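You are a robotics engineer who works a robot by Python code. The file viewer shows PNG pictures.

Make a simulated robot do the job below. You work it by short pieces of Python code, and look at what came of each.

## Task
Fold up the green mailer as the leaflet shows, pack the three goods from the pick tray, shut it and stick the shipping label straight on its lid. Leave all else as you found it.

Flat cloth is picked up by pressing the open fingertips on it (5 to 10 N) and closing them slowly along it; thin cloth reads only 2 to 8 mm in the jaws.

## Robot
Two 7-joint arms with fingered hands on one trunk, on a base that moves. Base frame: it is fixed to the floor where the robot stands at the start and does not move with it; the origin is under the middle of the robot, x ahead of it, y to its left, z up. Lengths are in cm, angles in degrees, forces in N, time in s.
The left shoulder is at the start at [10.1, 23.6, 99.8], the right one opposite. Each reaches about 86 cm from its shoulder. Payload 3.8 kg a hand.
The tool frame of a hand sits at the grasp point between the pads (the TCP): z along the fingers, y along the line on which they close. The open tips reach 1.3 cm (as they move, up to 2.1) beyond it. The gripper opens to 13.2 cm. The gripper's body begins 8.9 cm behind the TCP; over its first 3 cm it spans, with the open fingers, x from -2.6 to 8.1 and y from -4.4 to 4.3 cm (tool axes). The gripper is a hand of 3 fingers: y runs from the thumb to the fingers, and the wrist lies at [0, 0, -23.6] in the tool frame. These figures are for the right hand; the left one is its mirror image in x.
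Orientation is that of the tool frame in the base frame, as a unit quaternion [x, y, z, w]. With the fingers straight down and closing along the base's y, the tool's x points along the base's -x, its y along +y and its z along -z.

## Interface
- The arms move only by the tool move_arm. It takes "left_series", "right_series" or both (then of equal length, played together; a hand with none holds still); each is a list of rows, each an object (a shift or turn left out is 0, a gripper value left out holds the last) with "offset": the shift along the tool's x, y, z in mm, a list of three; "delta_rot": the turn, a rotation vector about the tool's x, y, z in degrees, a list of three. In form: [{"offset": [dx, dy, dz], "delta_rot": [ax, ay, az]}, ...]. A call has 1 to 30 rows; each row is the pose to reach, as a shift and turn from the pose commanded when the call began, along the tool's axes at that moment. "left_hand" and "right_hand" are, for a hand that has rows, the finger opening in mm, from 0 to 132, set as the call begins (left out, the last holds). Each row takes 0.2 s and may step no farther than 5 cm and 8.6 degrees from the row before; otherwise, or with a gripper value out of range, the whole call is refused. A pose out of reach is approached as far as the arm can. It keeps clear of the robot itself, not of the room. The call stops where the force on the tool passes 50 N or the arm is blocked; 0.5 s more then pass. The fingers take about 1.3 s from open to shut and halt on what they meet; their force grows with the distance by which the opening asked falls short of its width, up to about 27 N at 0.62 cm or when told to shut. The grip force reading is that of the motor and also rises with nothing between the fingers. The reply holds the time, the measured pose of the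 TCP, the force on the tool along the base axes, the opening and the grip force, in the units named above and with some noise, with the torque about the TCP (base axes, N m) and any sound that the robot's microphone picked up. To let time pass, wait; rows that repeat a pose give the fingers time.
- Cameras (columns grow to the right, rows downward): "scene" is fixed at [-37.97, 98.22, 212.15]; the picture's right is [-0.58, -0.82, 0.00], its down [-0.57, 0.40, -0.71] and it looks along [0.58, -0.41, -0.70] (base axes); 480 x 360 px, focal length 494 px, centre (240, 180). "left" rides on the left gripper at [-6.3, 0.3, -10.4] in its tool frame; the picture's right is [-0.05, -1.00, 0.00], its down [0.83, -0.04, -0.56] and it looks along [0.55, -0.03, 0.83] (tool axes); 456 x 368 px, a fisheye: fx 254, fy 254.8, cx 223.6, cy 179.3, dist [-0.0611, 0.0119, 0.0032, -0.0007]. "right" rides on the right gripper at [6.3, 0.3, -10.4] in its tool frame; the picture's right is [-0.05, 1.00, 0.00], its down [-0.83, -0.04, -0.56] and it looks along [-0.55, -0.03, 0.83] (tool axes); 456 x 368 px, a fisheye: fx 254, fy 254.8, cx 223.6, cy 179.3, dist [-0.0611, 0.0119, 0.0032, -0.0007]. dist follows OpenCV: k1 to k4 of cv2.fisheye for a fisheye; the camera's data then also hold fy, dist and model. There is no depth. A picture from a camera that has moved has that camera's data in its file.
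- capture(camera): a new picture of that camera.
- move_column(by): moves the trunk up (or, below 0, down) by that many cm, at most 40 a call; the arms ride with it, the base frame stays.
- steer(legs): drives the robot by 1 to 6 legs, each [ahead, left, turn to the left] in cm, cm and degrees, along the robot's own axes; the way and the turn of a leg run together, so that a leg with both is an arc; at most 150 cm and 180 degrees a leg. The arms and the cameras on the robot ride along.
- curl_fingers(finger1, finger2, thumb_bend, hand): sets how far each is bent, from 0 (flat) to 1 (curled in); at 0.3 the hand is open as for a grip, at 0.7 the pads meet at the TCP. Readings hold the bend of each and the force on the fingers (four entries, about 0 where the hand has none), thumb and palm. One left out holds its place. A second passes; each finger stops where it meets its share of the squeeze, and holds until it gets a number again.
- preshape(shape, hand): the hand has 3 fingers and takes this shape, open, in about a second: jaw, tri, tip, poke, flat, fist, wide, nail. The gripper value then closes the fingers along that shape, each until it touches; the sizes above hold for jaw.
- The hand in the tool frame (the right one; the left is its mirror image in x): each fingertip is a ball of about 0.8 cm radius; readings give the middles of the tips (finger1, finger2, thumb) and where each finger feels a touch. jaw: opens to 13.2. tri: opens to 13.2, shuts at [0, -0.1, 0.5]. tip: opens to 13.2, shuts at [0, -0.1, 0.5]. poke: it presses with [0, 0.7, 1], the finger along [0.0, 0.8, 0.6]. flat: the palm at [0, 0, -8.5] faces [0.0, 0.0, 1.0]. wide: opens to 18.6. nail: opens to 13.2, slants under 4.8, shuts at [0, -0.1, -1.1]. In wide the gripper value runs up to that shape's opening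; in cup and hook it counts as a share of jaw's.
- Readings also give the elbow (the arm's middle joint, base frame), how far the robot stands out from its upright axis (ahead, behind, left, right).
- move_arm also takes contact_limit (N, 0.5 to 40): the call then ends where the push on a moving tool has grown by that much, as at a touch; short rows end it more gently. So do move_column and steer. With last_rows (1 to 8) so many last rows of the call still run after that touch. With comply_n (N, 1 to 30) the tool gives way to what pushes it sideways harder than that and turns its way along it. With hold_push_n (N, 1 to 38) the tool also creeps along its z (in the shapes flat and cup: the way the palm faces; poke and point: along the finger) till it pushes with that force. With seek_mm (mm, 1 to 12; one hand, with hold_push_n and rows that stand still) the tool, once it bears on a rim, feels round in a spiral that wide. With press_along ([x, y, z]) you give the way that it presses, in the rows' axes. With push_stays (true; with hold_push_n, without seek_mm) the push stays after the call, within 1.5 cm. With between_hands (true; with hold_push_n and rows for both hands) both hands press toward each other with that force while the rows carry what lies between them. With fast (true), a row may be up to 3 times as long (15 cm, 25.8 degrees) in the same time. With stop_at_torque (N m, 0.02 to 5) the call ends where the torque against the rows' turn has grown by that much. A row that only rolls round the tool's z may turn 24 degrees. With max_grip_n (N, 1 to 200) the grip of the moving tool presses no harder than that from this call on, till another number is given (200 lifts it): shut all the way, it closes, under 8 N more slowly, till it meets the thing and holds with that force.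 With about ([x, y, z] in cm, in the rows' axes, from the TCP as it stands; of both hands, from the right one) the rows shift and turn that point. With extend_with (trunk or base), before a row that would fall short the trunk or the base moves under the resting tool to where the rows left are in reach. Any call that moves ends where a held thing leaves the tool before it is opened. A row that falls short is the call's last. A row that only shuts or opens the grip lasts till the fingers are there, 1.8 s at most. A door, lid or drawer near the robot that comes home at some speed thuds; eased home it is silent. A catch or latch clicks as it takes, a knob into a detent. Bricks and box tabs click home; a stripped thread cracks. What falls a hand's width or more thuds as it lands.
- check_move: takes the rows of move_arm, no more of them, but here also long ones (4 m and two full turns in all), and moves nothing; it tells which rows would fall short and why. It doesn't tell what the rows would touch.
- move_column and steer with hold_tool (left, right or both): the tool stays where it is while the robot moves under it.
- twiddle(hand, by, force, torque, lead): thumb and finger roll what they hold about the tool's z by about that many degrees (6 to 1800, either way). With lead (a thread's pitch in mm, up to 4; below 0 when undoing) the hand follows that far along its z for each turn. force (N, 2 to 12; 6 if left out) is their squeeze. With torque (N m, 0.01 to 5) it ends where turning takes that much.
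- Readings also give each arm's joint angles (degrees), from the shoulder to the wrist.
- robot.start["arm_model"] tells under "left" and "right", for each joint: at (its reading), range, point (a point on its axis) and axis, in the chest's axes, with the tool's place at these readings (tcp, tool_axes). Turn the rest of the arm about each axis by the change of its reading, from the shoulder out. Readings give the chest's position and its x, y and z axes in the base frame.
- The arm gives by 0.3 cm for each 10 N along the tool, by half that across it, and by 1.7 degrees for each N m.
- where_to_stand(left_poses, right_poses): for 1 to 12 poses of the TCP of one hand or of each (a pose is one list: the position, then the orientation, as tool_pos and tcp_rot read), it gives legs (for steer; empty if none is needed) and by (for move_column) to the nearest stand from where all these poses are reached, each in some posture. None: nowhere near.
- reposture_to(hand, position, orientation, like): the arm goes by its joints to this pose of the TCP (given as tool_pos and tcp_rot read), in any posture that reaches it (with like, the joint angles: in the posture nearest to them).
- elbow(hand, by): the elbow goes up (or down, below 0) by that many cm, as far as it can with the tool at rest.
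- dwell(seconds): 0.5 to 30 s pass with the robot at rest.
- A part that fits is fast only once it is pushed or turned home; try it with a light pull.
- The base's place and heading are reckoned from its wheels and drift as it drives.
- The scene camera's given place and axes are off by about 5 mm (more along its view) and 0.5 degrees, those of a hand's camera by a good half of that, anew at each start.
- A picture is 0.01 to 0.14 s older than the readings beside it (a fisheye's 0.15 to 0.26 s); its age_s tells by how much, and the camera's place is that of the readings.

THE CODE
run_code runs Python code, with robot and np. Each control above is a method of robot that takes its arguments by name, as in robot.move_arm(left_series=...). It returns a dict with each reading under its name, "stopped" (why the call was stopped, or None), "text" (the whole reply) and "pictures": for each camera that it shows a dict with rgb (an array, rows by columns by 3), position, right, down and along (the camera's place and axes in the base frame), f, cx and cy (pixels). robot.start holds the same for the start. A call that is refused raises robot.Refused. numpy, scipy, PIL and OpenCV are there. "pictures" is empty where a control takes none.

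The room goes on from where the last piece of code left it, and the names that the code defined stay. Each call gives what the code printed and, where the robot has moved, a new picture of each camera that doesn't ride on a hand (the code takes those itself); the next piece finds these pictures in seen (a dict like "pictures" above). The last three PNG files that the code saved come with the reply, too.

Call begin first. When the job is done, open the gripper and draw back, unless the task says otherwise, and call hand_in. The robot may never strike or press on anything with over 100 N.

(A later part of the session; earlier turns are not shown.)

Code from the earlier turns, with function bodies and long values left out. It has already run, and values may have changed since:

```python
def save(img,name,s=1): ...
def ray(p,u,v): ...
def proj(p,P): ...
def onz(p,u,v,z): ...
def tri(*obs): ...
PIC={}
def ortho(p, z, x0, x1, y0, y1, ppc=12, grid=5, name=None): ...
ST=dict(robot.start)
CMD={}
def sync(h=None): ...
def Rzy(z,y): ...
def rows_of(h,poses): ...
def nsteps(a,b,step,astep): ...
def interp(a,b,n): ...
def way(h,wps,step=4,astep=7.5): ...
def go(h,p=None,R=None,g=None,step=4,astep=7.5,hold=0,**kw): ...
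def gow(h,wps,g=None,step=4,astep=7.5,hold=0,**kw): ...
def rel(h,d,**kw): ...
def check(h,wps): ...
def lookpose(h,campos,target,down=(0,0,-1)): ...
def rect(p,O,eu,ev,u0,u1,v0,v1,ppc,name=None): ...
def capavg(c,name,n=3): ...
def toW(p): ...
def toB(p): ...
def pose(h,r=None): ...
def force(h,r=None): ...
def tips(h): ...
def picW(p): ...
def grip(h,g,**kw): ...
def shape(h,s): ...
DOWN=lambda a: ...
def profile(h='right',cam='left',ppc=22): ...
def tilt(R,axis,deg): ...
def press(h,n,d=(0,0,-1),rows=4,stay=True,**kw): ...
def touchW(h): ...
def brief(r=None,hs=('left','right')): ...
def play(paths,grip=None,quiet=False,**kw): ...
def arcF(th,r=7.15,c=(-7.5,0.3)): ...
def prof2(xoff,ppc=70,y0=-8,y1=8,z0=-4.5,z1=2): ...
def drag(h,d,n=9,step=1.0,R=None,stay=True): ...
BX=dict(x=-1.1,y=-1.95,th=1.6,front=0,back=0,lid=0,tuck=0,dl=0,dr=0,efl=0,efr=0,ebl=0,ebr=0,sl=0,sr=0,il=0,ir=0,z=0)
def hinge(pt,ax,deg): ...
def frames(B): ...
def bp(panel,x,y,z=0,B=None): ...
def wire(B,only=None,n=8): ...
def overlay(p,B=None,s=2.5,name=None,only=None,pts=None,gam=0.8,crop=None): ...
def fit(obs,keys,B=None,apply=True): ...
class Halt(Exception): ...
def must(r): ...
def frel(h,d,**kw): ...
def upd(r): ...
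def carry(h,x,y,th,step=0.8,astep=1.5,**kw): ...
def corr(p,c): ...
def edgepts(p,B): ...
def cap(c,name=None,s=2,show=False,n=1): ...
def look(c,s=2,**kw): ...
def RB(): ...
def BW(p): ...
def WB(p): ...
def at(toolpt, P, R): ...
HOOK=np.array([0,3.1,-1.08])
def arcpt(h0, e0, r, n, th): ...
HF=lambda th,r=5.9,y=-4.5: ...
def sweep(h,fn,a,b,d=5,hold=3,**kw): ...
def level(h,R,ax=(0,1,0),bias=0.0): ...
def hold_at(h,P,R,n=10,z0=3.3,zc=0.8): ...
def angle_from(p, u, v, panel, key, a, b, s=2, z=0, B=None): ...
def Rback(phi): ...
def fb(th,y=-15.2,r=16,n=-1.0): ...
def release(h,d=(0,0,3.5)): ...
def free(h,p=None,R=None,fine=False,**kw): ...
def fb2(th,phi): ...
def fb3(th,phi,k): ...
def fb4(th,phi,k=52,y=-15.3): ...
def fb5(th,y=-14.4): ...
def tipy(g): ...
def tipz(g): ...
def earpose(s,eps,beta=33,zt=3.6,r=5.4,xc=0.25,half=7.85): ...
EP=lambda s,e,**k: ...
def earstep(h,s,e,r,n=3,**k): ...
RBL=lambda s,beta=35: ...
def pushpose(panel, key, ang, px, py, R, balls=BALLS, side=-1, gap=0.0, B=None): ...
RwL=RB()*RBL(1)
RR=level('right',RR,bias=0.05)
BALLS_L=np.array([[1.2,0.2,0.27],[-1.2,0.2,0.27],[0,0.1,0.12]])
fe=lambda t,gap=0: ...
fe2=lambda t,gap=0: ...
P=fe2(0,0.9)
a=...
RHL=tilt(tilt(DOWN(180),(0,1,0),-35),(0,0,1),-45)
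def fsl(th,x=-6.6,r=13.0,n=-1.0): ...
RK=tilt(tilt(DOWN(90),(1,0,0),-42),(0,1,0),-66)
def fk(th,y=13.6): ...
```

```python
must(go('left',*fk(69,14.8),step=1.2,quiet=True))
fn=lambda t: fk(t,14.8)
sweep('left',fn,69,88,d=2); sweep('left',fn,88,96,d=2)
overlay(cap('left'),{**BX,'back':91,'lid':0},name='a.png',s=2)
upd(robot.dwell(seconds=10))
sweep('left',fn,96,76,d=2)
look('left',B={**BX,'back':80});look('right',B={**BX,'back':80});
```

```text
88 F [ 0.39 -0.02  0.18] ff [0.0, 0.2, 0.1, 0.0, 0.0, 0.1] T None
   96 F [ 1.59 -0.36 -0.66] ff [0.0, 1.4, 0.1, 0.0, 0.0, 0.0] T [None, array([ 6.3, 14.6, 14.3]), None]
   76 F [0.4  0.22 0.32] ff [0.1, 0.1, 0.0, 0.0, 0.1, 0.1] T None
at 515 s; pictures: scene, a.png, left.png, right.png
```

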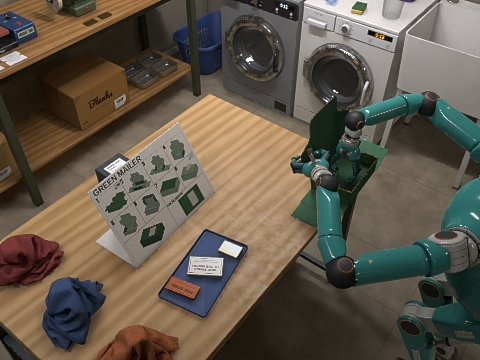

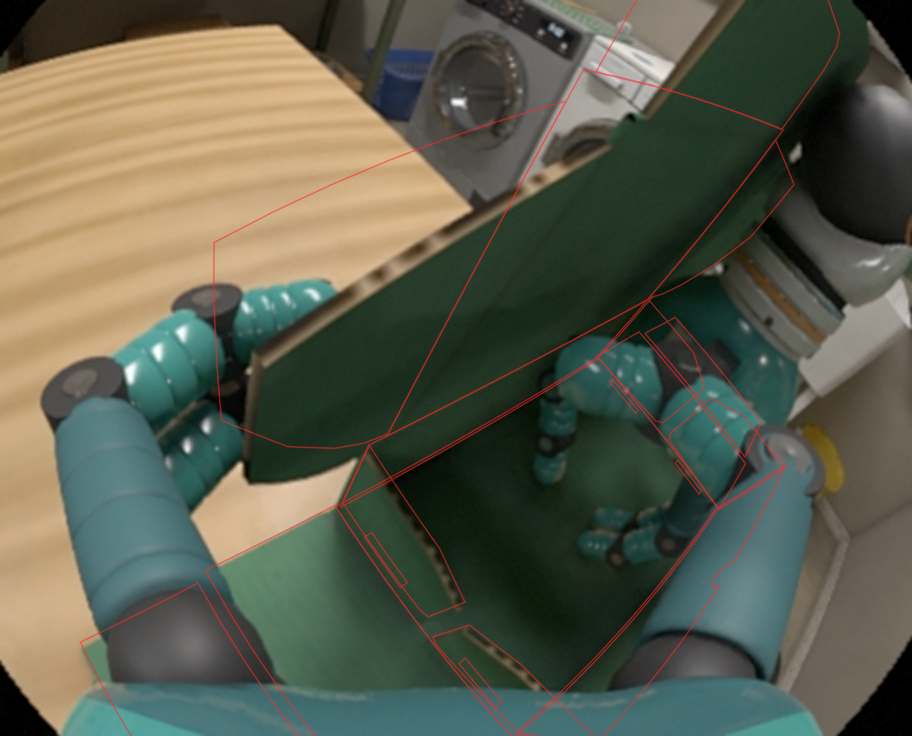

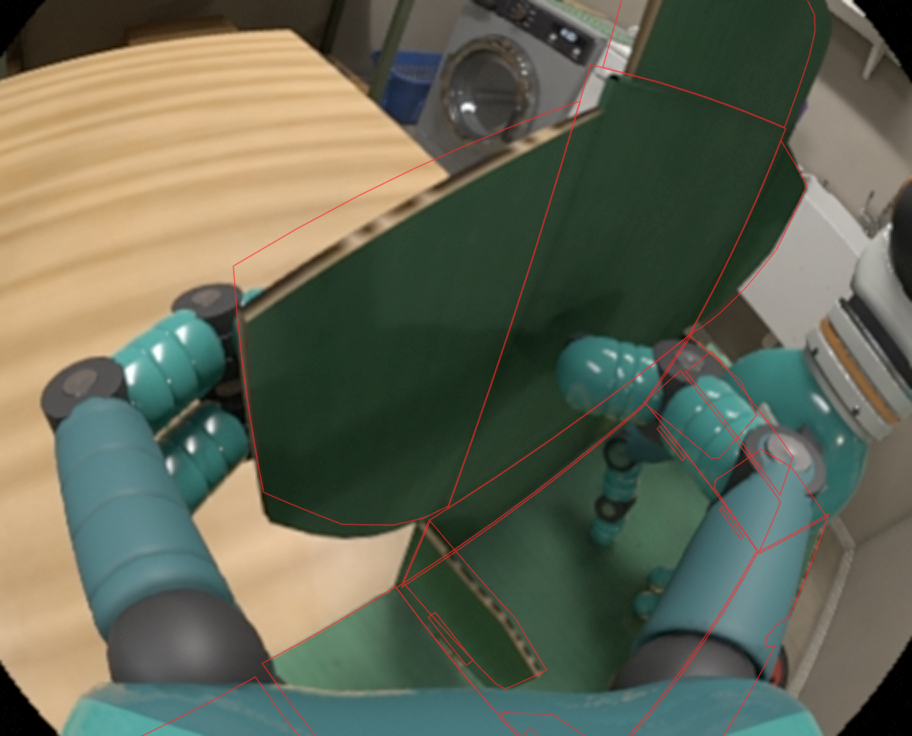

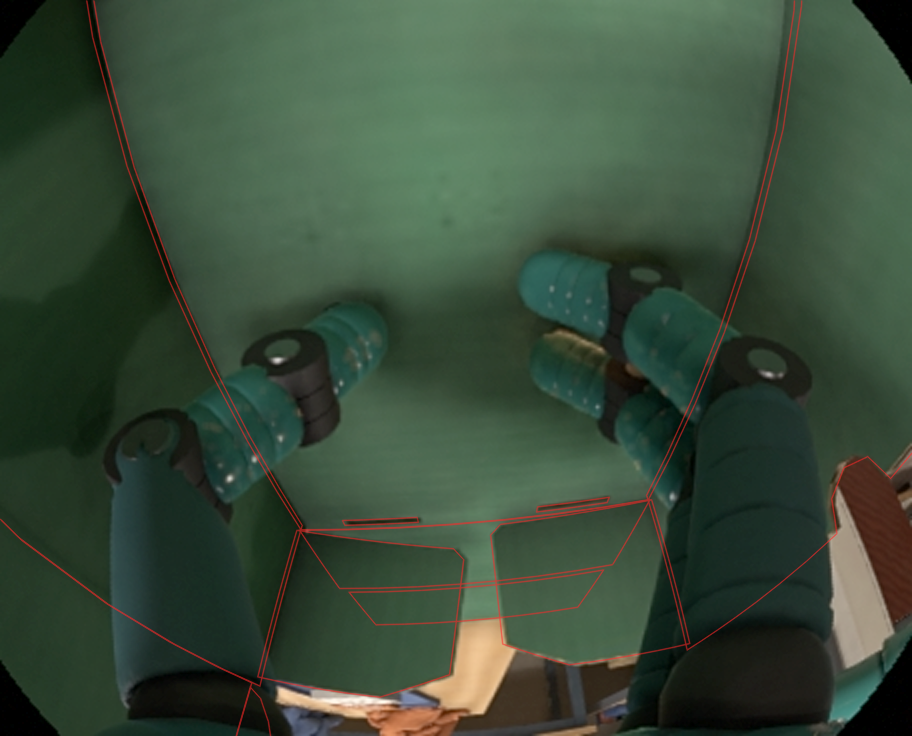

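```python
BX.update(back=79.5,lid=0,dl=7,ebl=90)
must(go('left',*fk(77,22),step=1.5,quiet=True))
free('left',*at((0,0,0),(-2,25,16),tilt(DOWN(135),(1,0,0),-25)))
free('left',*fsl(0,-9.2,15.8,7))
press('right',20,rows=4)
free('left',*fsl(0,-9.2,15.8,-1.2),step=1.5,fine=True)
print([WB(t) for t in tips('left')])
look('left');
```

```text
R p [-13.67 -16.84   1.78] z [-0.05  0.18 -0.98] y [-1.   -0.03  0.04] F [-0.4  0.3 17.8] w 3.78 ff [6.8, 0.0, 13.5, 0.1] T [array([-16.13, -18.34,   0.37]), None, array([-11.12, -17.03,   0.33])]
[array([-8.38, 28.23, -1.11]), array([-10.03,  26.5 ,  -1.1 ]), array([-5.45, 23.7 ,  2.72])]
at 525 s; pictures: scene, left.png
```

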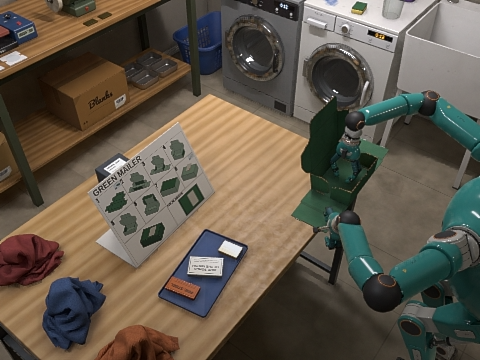

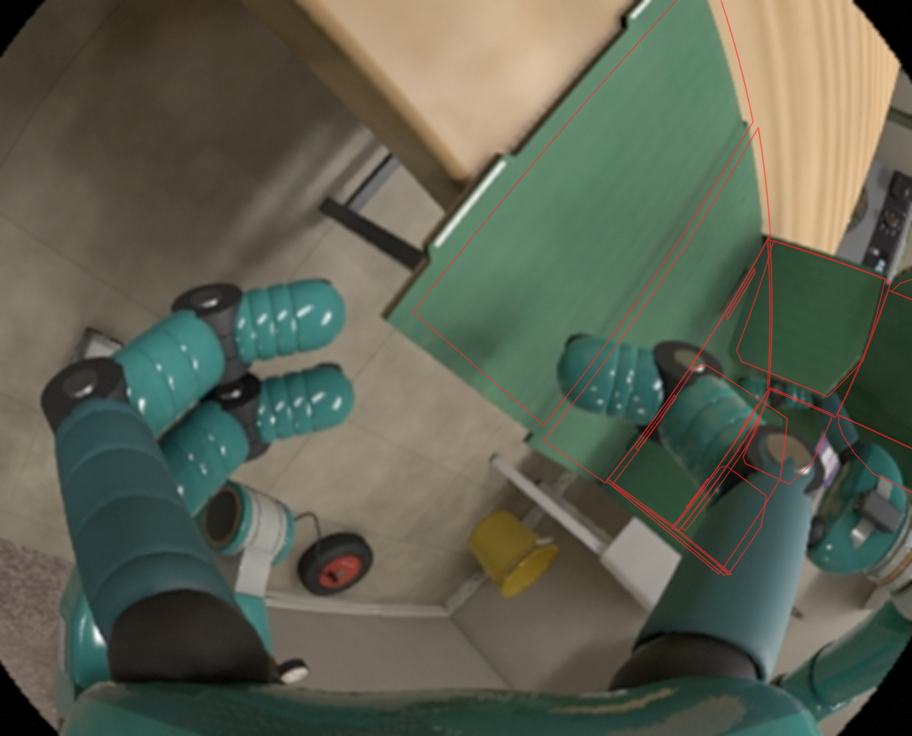

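```python
must(go('left',*fsl(0,-6.8,13.0,-1.15),step=1.0,quiet=True,hold=1))
fn=lambda t: fsl(t,np.interp(t,[0,10,25],[-6.8,-6.7,-6.0]),np.interp(t,[0,60],[13.0,12.4])); a=0
for b in (10,30,55):
    sweep('left',fn,a,b,d=4); a=b
look('left',B={**BX,'sl':45,'il':18});look('right',B={**BX,'sl':45,'il':18});
```

```text
10 F [-0.31 -0.61 -1.14] ff [0.0, 0.7, 0.1, 0.0, 0.0, 0.0] T [None, array([-7.5, 23.3,  2.1]), None]
   30 F [-0.29  0.5  -1.11] ff [0.0, 1.2, 0.0, 0.1, 0.0, 0.0] T [None, array([-6.9, 21.8,  6. ]), None]
   55 F [-0.32  0.79 -1.18] ff [0.0, 0.9, 0.1, 0.1, 0.1, 0.0] T [None, array([-6.7, 18.1, 10. ]), None]
at 531 s; pictures: scene, left.png, right.png
```

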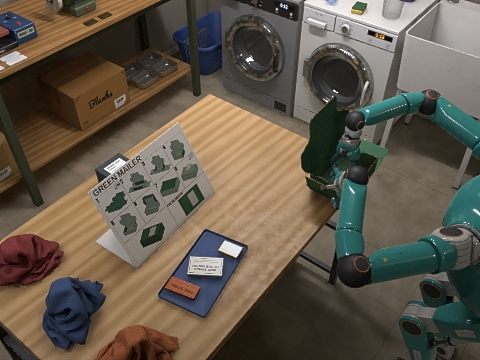

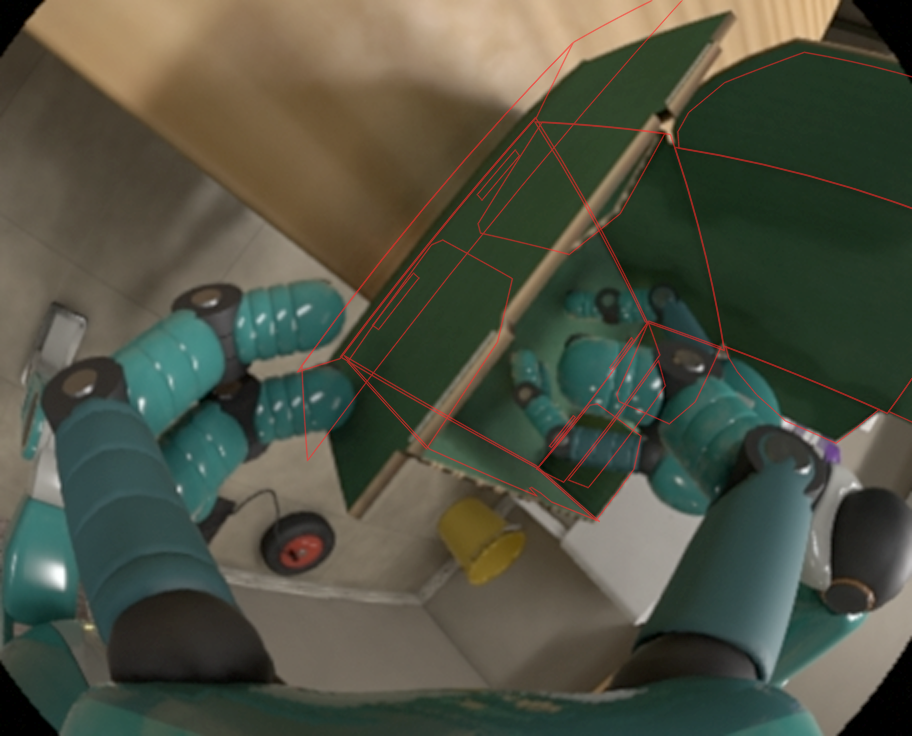

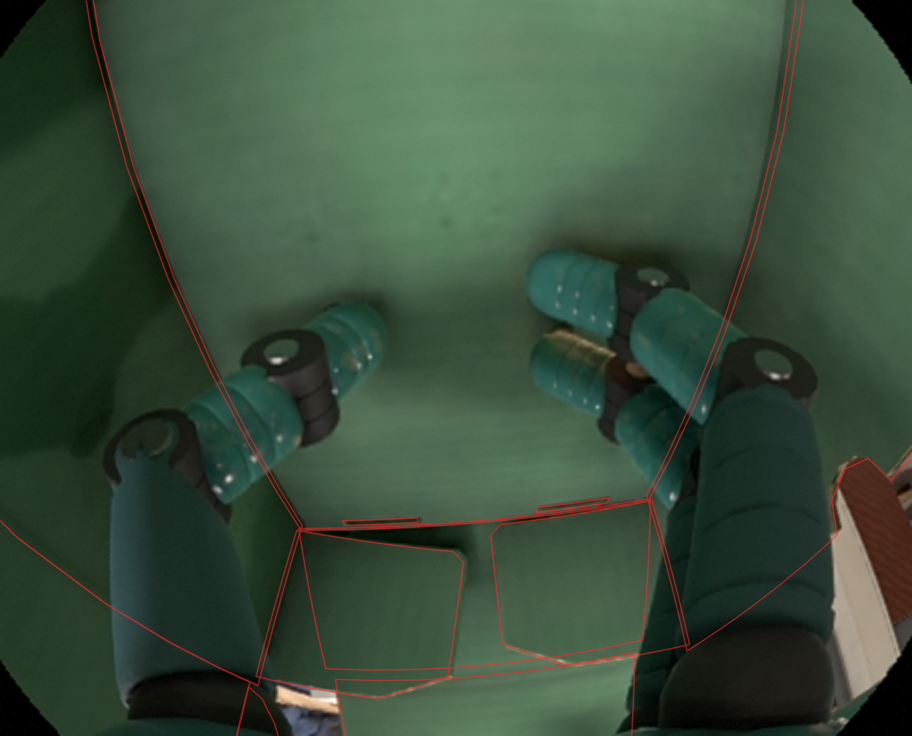

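```python
fn=lambda t: fsl(t,np.interp(t,[55,70],[-6.0,-4.8]),12.4)
for b in (75,88,98):
    sweep('left',fn,a,b,d=4); a=b
look('left',B={**BX,'sl':89,'il':28});look('right',B={**BX,'sl':89,'il':28});
```

```text
75 F [ 0.02  0.85 -0.07] ff [0.0, 1.0, 0.0, 0.0, 0.0, 0.0] T [None, array([-5.4, 13.9, 11.2]), None]
   88 F [-0.24  1.01  0.35] ff [0.1, 0.9, 0.0, 0.1, 0.0, 0.0] T [None, array([-5.2, 11.1, 12.1]), None]
   98 F [-0.71  2.68  0.74] ff [0.1, 2.5, 0.1, 0.0, 0.0, 0.0] T [None, array([-5.5,  9.3, 12. ]), None]
at 536 s; pictures: scene, left.png, right.png
```

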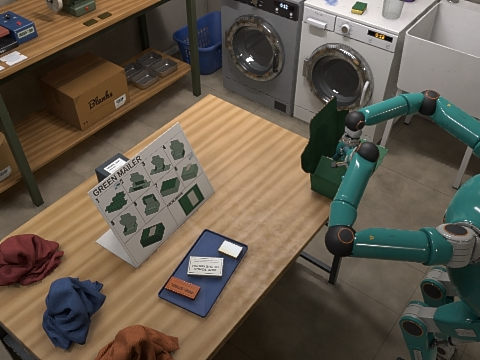

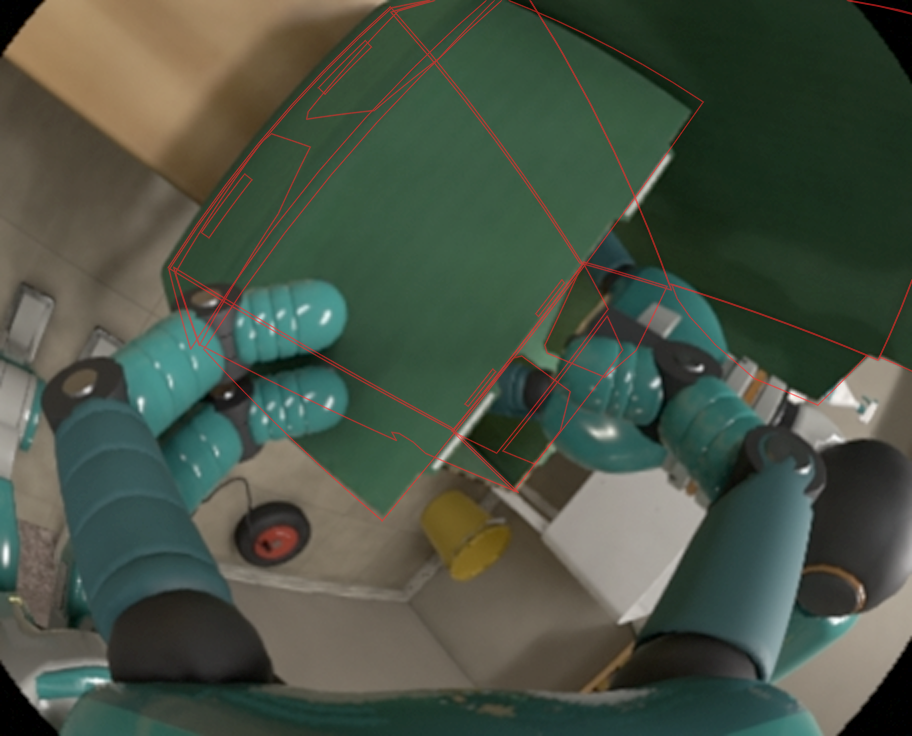

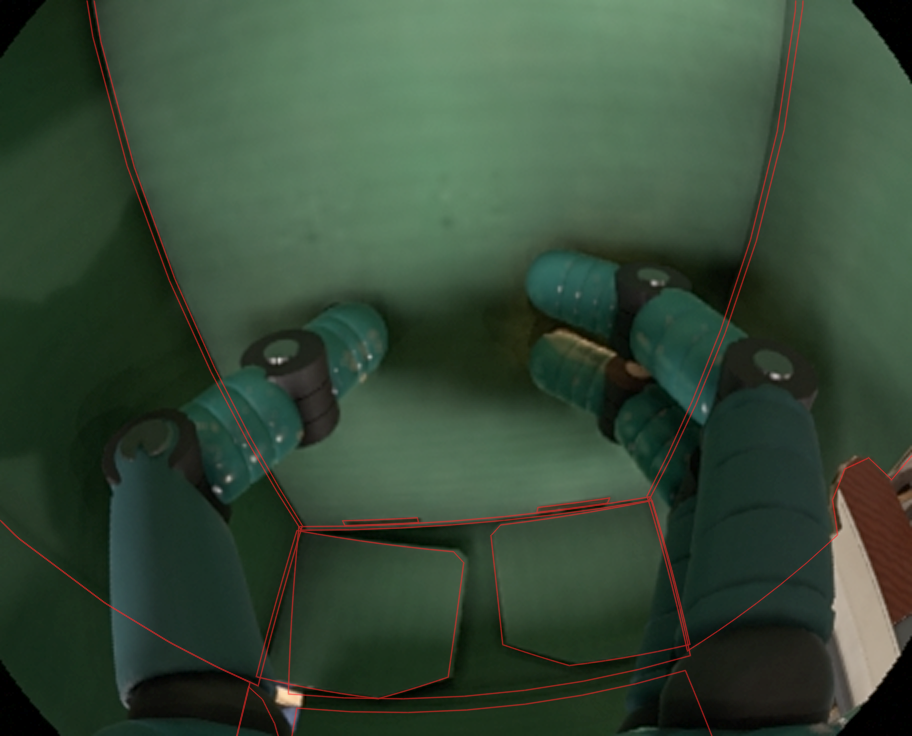

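```python
sweep('left',fn,98,70,d=4);sweep('left',fn,70,50,d=4)
look('left',B={**BX,'sl':57,'il':8})
free('left',*at(HOOK,(-9,24,12),RHL),step=2)
shape('left','jaw')
free('left',*at((0,0,0),(-4,22,22),tilt(DOWN(170),(1,0,0),-20)),g=40)
release('right',(0,0,4))
free('right',*at((0,0,0),(-1,-3,14),RR))
free('right',*at((0,0,0),(-2,-22,16),tilt(DOWN(90),(1,0,0),20)),g=132)
for b in (0.43,0.5,0.6,0.7,0.78,0.86):
    upd(robot.curl_fingers(finger1=b,finger2=b,hand='right')); print(b,ST['right_fingertips'],ST['right_bend'])
upd(robot.curl_fingers(finger1=0.43,finger2=0.43,hand='right'))
for b in (0.5,0.6,0.7):
    upd(robot.curl_fingers(thumb_bend=b,hand='right')); print(b,ST['right_fingertips'],ST['right_bend'])
```

```text
70 F [-0.16 -0.1  -0.06] ff [0.0, 0.4, 0.1, 0.0, 0.1, 0.1] T [None, array([-5.5, 14.9, 10.9]), None]
   50 F [ 0.35 -0.12 -0.38] ff [0.0, 0.0, 0.0, 0.0, 0.0, 0.0] T None
0.43 [[1.13, 5.37, 0.7], [-1.18, 5.46, 0.64], [0.05, -7.48, 0.37]] [0.42, 0.42, 0.3]
0.5 [[1.26, 4.11, 0.61], [-1.15, 4.07, 0.52], [0.05, -7.48, 0.37]] [0.5, 0.5, 0.31]
0.6 [[1.21, 2.41, 0.61], [-1.14, 2.3, 0.54], [0.05, -7.48, 0.37]] [0.6, 0.6, 0.32]
0.7 [[1.23, 0.75, 0.51], [-1.21, 0.72, 0.58], [0.05, -7.48, 0.37]] [0.7, 0.7, 0.32]
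0.78 [[1.23, -0.5, -0.48], [-1.19, -0.48, -0.45], [0.05, -7.48, 0.37]] [0.78, 0.78, 0.32]
0.86 [[1.15, -1.55, -1.85], [-1.2, -1.63, -1.78], [0.05, -7.48, 0.37]] [0.86, 0.86, 0.31]
0.5 [[1.21, 5.19, 0.61], [-1.19, 5.19, 0.39], [0.02, -4.46, 0.49]] [0.43, 0.43, 0.44]
0.6 [[1.21, 5.19, 0.61], [-1.19, 5.19, 0.39], [0.0, -2.56, 0.37]] [0.43, 0.43, 0.6]
0.7 [[1.21, 5.19, 0.61], [-1.19, 5.19, 0.39], [-0.02, -1.01, 0.47]] [0.43, 0.43, 0.7]
at 559 s; pictures: scene, left.png
```

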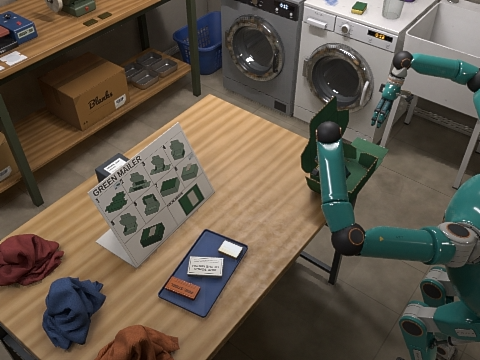

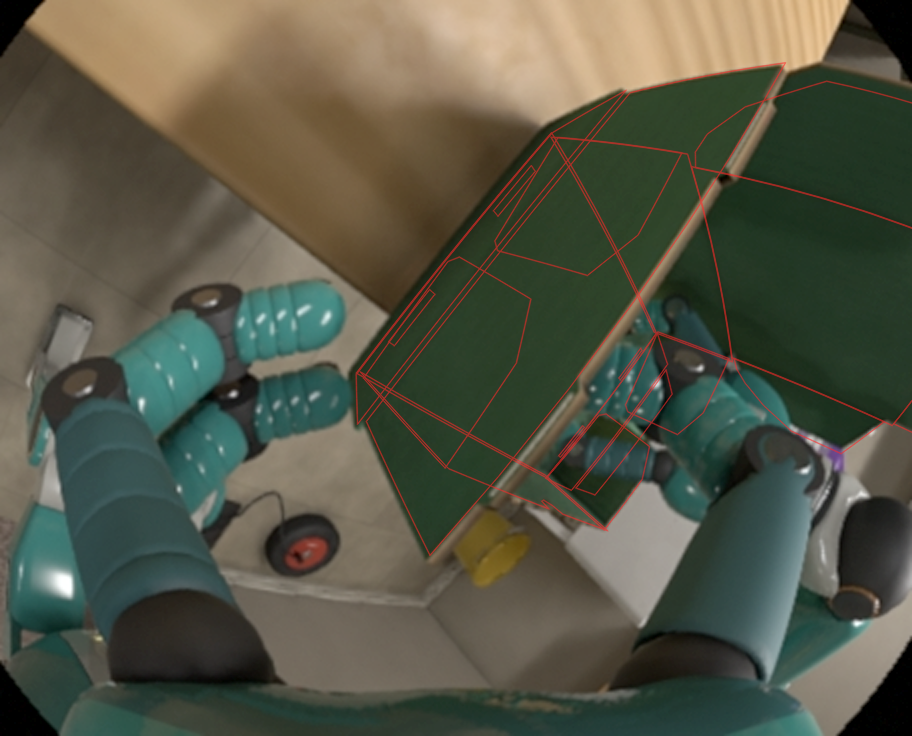

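```python
BX.update(sl=57,il=8,sr=-2)
RL=tilt(DOWN(180),(1,0,0),-10)
free('left',*at((0,0,0),(-0.5,8,22),RL))
free('left',*at((0,0,0),(0.4,2,13),RL),hold=1)
RL=level('left',RL,bias=0.0)
hold_at('left',(0.4,1.8),RL,18,z0=3.3)
FT=np.array([0,5.2,0.55]); X0=-1.0
def Rside(s,tau): return tilt(DOWN(90 if s<0 else 270),(1,0,0),-s*tau)
def sideI(s,u,z,tau): return at(FT,(X0,s*u,z),Rside(s,tau))
def fA(s,th,r=12.2):
    P=arcpt((0,11.45,0.18),(0,1,0),r,-1.0,th); return sideI(s,P[1],P[2],np.interp(th,[-15,10,55,97],[90,90,66,62]))
check('right',[sideI(-1,32,10,50),sideI(-1,32,-3,90),fA(-1,-10),fA(-1,30),fA(-1,60),fA(-1,97),sideI(-1,6.7,8.95,22),sideI(-1,6.2,4,0)])
look('left');
```

```text
L p [-13.9  -15.08   1.83] z [-0.02 -0.18 -0.98] y [-1.   -0.04  0.03] F [-0.4  1.9 14.6] w 4.03 ff [7.9, 0.0, 10.5, 0.0] T [array([-16.78, -13.85,   0.27]), None, array([-10.7 , -14.69,   0.26])]
right hand would fall short: row 2 (row 2: joint 6 at its end (1 is at the shoulder); short by 2.0 cm and 5.0 degrees; another posture of the arm reaches the last pose; with extend_with the robot looks for a place from which the rows are in reach)
right fingertips at the last pose, as now bent (base frame): [[49.4, -18.9, 83.9], [51.7, -18.2, 84.0], [52.5, -24.4, 84.0]]
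at 566 s; pictures: scene, left.png
```

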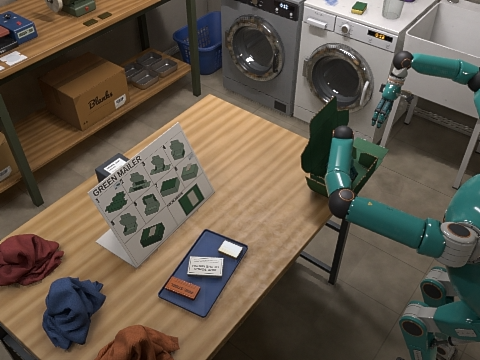

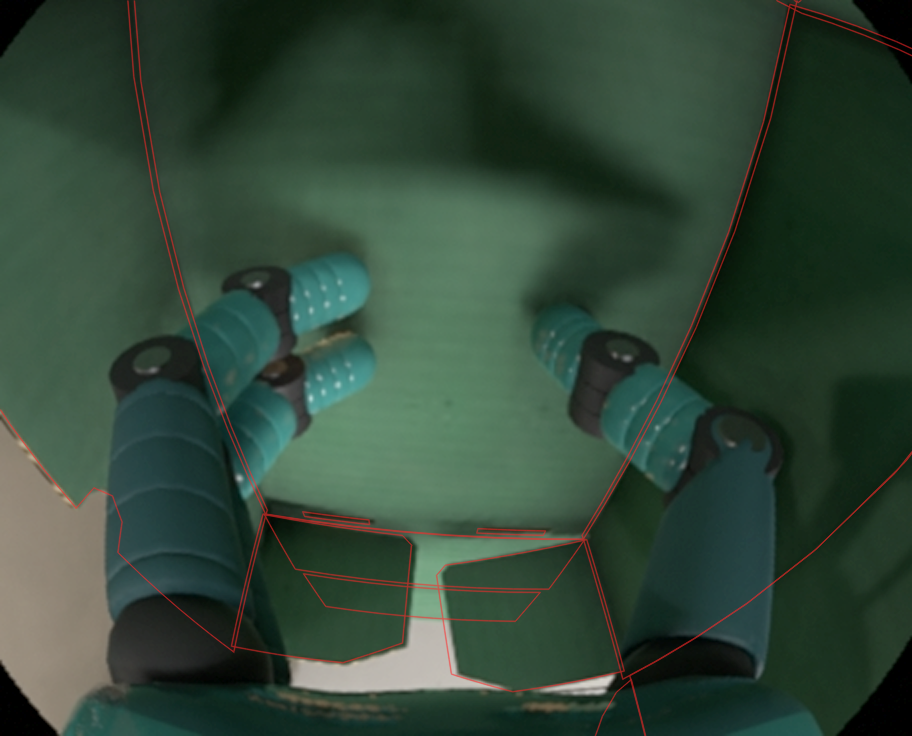

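```python
def sideI(s,u,z,tau,yaw=0): return at(FT,(X0,s*u,z),tilt(Rside(s,tau),(0,0,1),s*yaw))
def fA(s,th,r=12.2):
    P=arcpt((0,11.45,0.18),(0,1,0),r,-1.0,th); return sideI(s,P[1],P[2],np.interp(th,[-15,10,55,97],[85,85,66,62]),np.interp(th,[10,60],[20,0]))
check('right',[sideI(-1,31,10,50,10),sideI(-1,30,-4,85,20),fA(-1,-13),fA(-1,30),fA(-1,60),fA(-1,97),sideI(-1,6.7,8.95,22),sideI(-1,6.2,4,0)]);
```

```text
every row is in reach
right fingertips at the last pose, as now bent (base frame): [[49.4, -18.9, 83.9], [51.7, -18.2, 84.0], [52.5, -24.4, 84.0]]
at 566 s; pictures: scene
```

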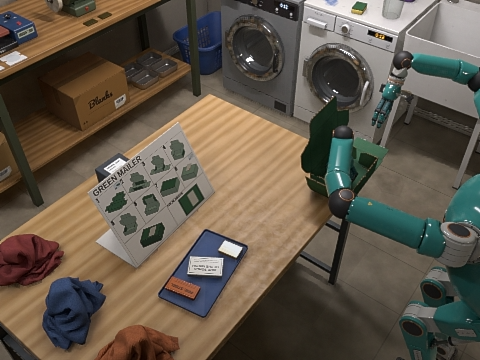

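```python
free('right',*sideI(-1,31,10,50,10)); free('right',*sideI(-1,30,-4,85,20)); free('right',*fA(-1,-13),step=2)
fn=lambda t: fA(-1,t); a=-13
for b in (10,35,60,80):
    sweep('right',fn,a,b,d=4); a=b
look('right',B={**BX,'sr':72,'ir':20});
```

```text
10 F [ 0.06 -0.11 -0.78] ff [0.5, 0.0, 0.0, 0.1, 0.0, 0.0] T [array([ -2.9, -24.7,   3. ]), None, None]
   35 F [ 0.3  -1.   -0.82] ff [1.0, 0.0, 0.0, 0.0, 0.0, 0.0] T [array([ -2.6, -21.3,   6.8]), None, None]
   60 F [-0.14 -1.05 -0.24] ff [0.9, 0.0, 0.0, 0.0, 0.1, 0.0] T [array([ -2.5, -17.6,  10.1]), None, None]
   80 F [-0.   -1.01 -0.06] ff [0.1, 0.9, 0.0, 0.1, 0.0, 0.0] T [None, array([ -0.3, -13.4,  12.5]), None]
at 580 s; pictures: scene, right.png
```

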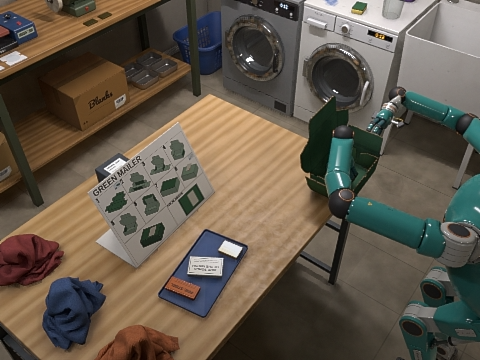

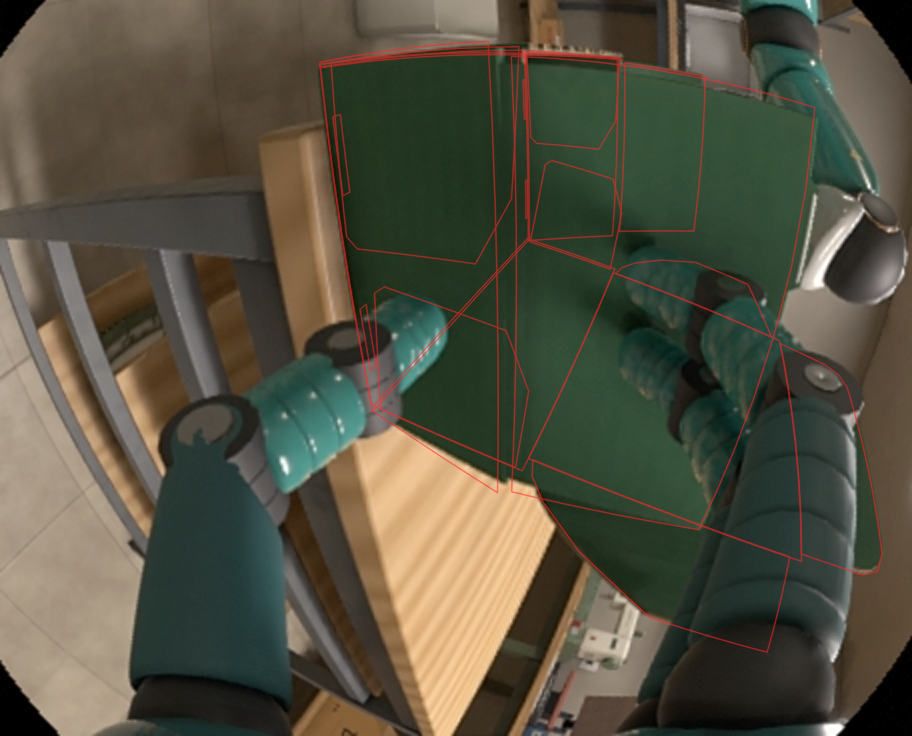

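```python
def Ipos(psi,rho=4.6):
    B={**BX,'x':0,'y':0,'th':0,'sl':90,'il':psi}
    P=bp('il',0,19.65+rho,-0.28-0.82,B); return P[1],P[2]
for psi in (20,45,70,90,110,125,140,160,180): print(psi,np.round(Ipos(psi),2))
UT=12.42
def fB(s,psi,sp=6.2):
    u,z=Ipos(psi); tw=np.degrees(np.arccos(min(1,(UT-u)/sp)))
    tau=min(62,tw)
    return sideI(s,u,z,tau)
sweep('right',fn,80,95,d=4)
must(go('right',*fB(-1,22),step=1,astep=4,quiet=True))
fn=lambda t: fB(-1,t); a=22
for b in (45,68,90):
    sweep('right',fn,a,b,d=4); a=b
look('right',B={**BX,'sr':90,'ir':90});look('left',B={**BX,'sr':90,'ir':90});
```

```text
20 [10.68 13.03]
45 [ 8.64 12.28]
70 [ 7.09 10.76]
90 [6.39 9.17]
110 [6.26 7.45]
125 [6.54 6.19]
140 [7.13 5.06]
160 [8.32 3.86]
180 [9.82 3.13]
   95 F [ 0.18 -1.06  0.58] ff [0.0, 1.4, 0.0, 0.0, 0.0, 0.0] T [None, array([ -0.1, -10.2,  12.5]), None]
R p [-14.95 -30.06   8.65] z [-0.03  0.89 -0.46] y [-0.01  0.46  0.89] F [-0.1 -1.4  1. ] w 4.58 ff [1.4, 0.3, 0.1, 0.0] T [array([-16.61, -26.38,  12.69]), None, None]
  ** stopped in row 2 (right hand) the held thing left the tool; the commanded pose is now the measured one
STOPPED: stopped in row 2 (right hand): the held thing left the tool; the commanded pose is now the measured one
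   45 F [-0.11 -1.43  1.  ] ff [1.4, 0.3, 0.1, 0.1, 0.1, 0.0] T [array([-2.6, -9.5, 12.7]), None, None]
Traceback (most recent call last):
  File "code89", line 15, in <module>
    sweep('right',fn,a,b,d=4); a=b
    ~~~~~^^^^^^^^^^^^^^^^^^^^
  File "code44", line 14, in sweep
    return must(r)
  File "code38", line 4, in must
    if r['stopped']: raise Halt(r['stopped'][:120])
                     ^^^^^^^^^^^^^^^^^^^^^^^^^^^^^^
Halt: stopped in row 2 (right hand): the held thing left the tool; the commanded pose is now the measured one
at 584 s; pictures: scene
```

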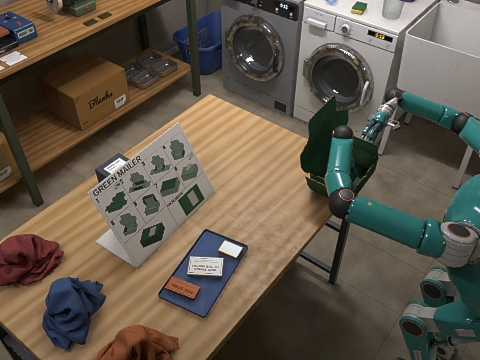

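```python
def sweep(h,fn,a,b,d=5,hold=3,fmax=None,**kw):
    n=max(1,int(np.ceil(abs(b-a)/d)))
    full=[fn(t) for t in np.linspace(a,b,n+1)]
    ps=full[1:]
    for tries in range(6):
        r=play({h:ps+[ps[-1]]*hold},quiet=True,**kw)
        if not(r['stopped'] and 'held thing' in r['stopped']): break
        m=CMD[h]; i=int(np.argmin([np.linalg.norm(p-m[0])+5*(R.inv()*m[1]).magnitude() for p,R in full]))
        ps=full[min(i+1,n):]
        if nsteps(m,ps[0],4,7.5)>1: ps=way(h,[ps[0]])+ps[1:]
    t=touchW(h)
    print('%5.0f'%b,'F',force(h).round(2),'ff',r[h+'_finger forces'],'T',[None if x is None else WB(x).round(1) for x in t] if t else None)
    must(r)
    if np.linalg.norm(pose(h)[0]-full[-1][0])>1.5: raise Halt('short')
    return r
a=28
for b in (45,68,90):
    sweep('right',fn,a,b,d=4); a=b
look('right',B={**BX,'sr':90,'ir':90});look('left',B={**BX,'sr':90,'ir':90});
```

```text
45 F [-0.   -2.07  1.22] ff [2.4, 0.1, 0.0, 0.0, 0.0, 0.1] T [array([-2.7, -8.1, 11.8]), None, None]
   68 F [-0.04 -1.39  1.7 ] ff [2.4, 0.0, 0.1, 0.0, 0.1, 0.1] T [array([-2.2, -6.8, 10.3]), None, None]
   90 F [ 0.89 -0.66  2.48] ff [2.8, 0.0, 0.1, 0.0, 0.0, 0.0] T [array([-2.1, -6.1,  8.4]), None, None]
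at 590 s; pictures: scene, right.png, left.png
```

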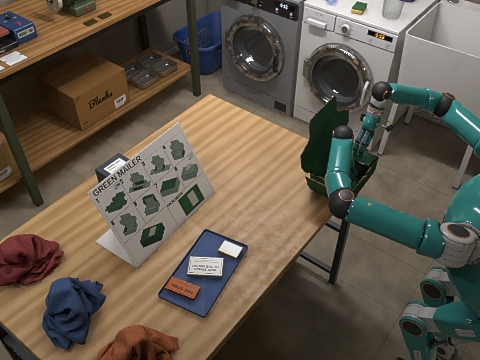

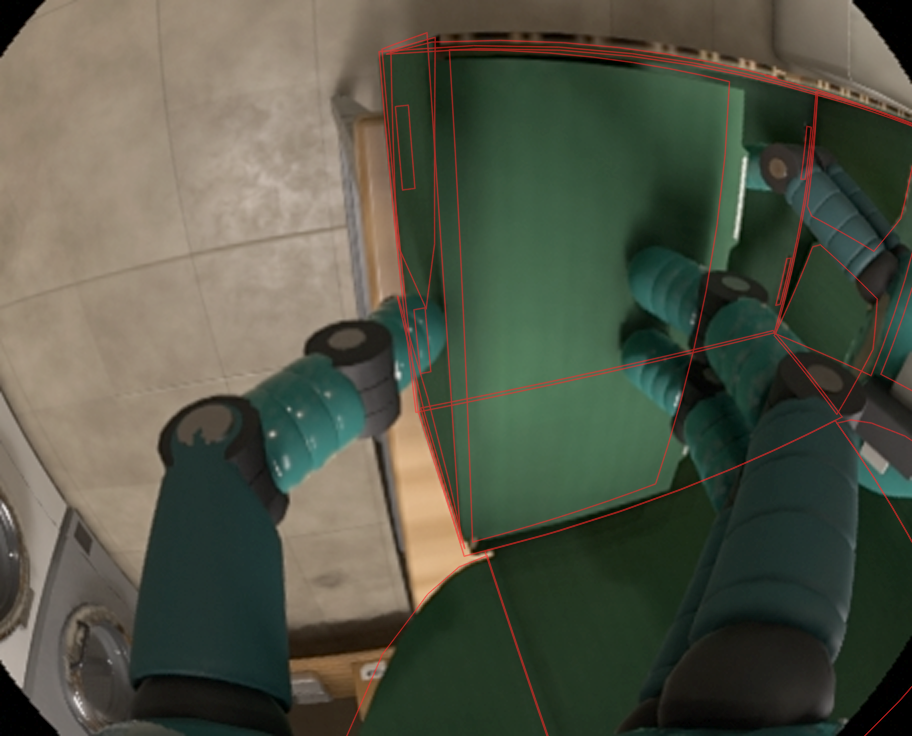

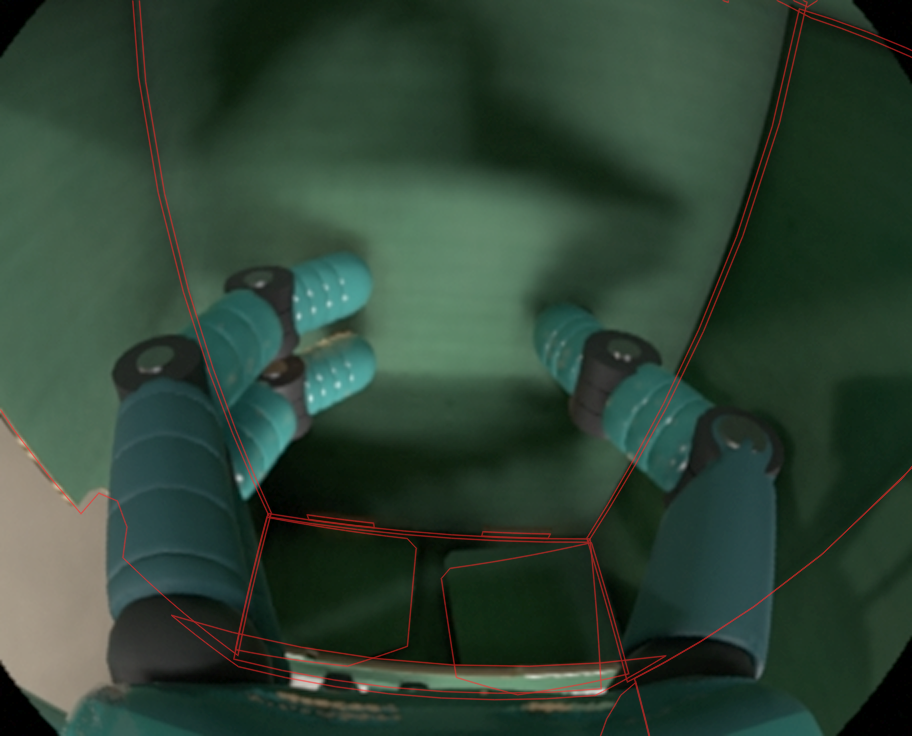

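```python
sweep('right',fn,90,108,d=4)
def fC(s,t,sp=6.2):
    tau=np.interp(t,[0,1],[8,0]); z=np.interp(t,[0,1],[7.6,4.4])
    return sideI(s,UT-sp*np.cos(np.radians(tau)),z,tau)
fn=lambda t: fC(-1,t/100)
sweep('right',fn,0,50,d=12);sweep('right',fn,50,100,d=12)
look('right',B={**BX,'sr':90,'ir':138});look('left',B={**BX,'sr':90,'ir':138});
```

```text
108 F [-0.1  -0.85  3.53] ff [3.1, 0.2, 0.1, 0.0, 0.8, 0.0] T [array([-1.9, -6.1,  7. ]), None, array([ -1.1, -11.6,   7.4])]
   50 F [ 0.58 -2.11  6.05] ff [3.3, 0.9, 0.0, 0.0, 1.9, 0.0] T [array([-2.1, -6.7,  5.8]), array([ 0.3, -6.5,  5.7]), array([ -0.9, -11.4,   6. ])]
  100 F [-0.04  0.96 13.25] ff [4.9, 5.9, 0.0, 0.0, 1.1, 0.1] T [array([-2.3, -6.5,  5. ]), array([ 0.1, -6.3,  4.8]), array([ -1.1, -11.6,   5.2])]
at 595 s; pictures: scene, right.png, left.png
```

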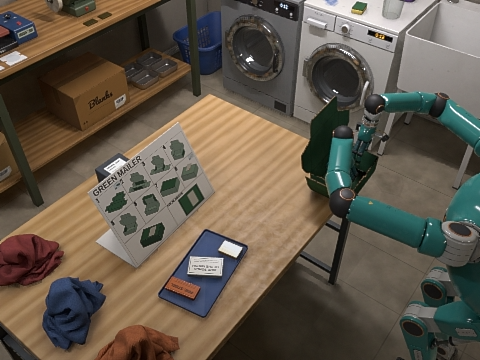

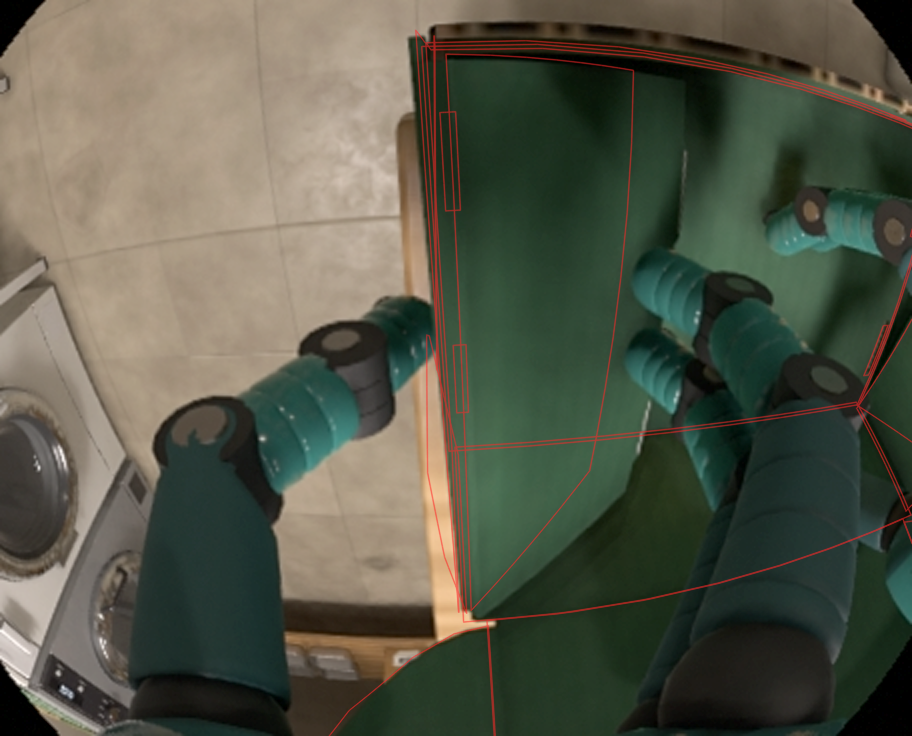

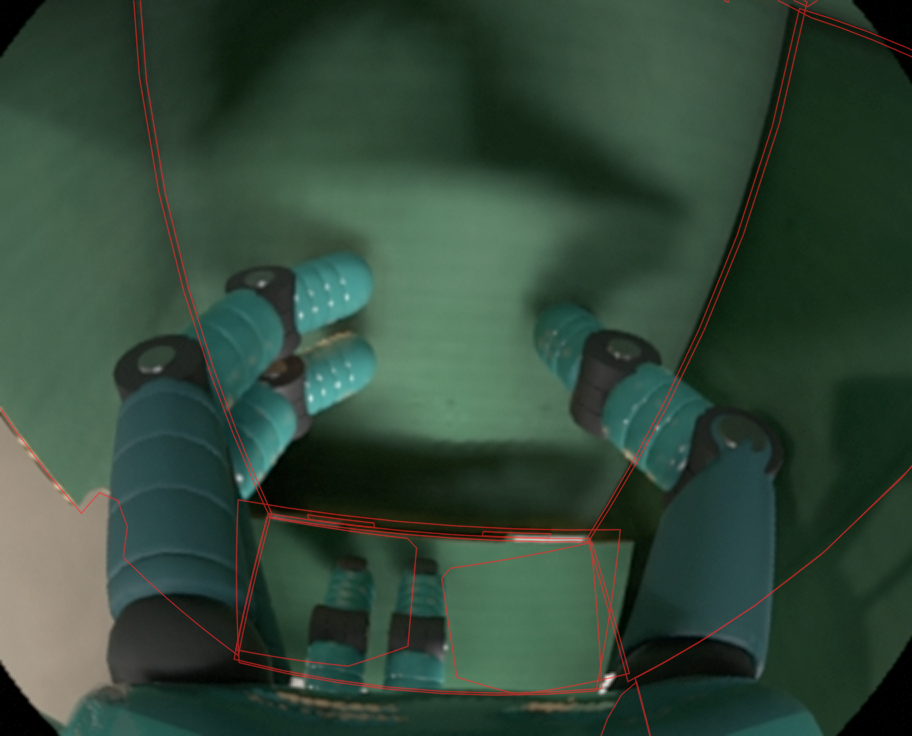

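```python
pr=PIC['right'];pl=PIC['left']
print(angle_from(pr,686,110,'ir','ir',(-7.05,-26.75),(7.05,-26.75),B={**BX,'sr':90}))
a1=overlay(pr,False,s=5,gam=0.55,crop=(185,0,400,110)); a2=overlay(pr,False,s=5,gam=0.55,crop=(185,215,400,330))
save(np.vstack([a1,a2]),'a.png',1)
overlay(pl,False,s=4,gam=0.55,crop=(90,220,360,350),name='b.png')
sweep('right',fn,100,65,d=12)
look('right',B=False,gam=0.6);
```

```text
[(125.5, 0.5)]
   65 F [-0.18 -0.8   1.07] ff [1.2, 0.9, 0.0, 0.1, 0.4, 0.0] T [array([-2.1, -6.7,  5.2]), array([ 0.3, -6.4,  5. ]), array([ -0.9, -11.8,   5.4])]
at 597 s; pictures: scene, a.png, b.png, right.png
```

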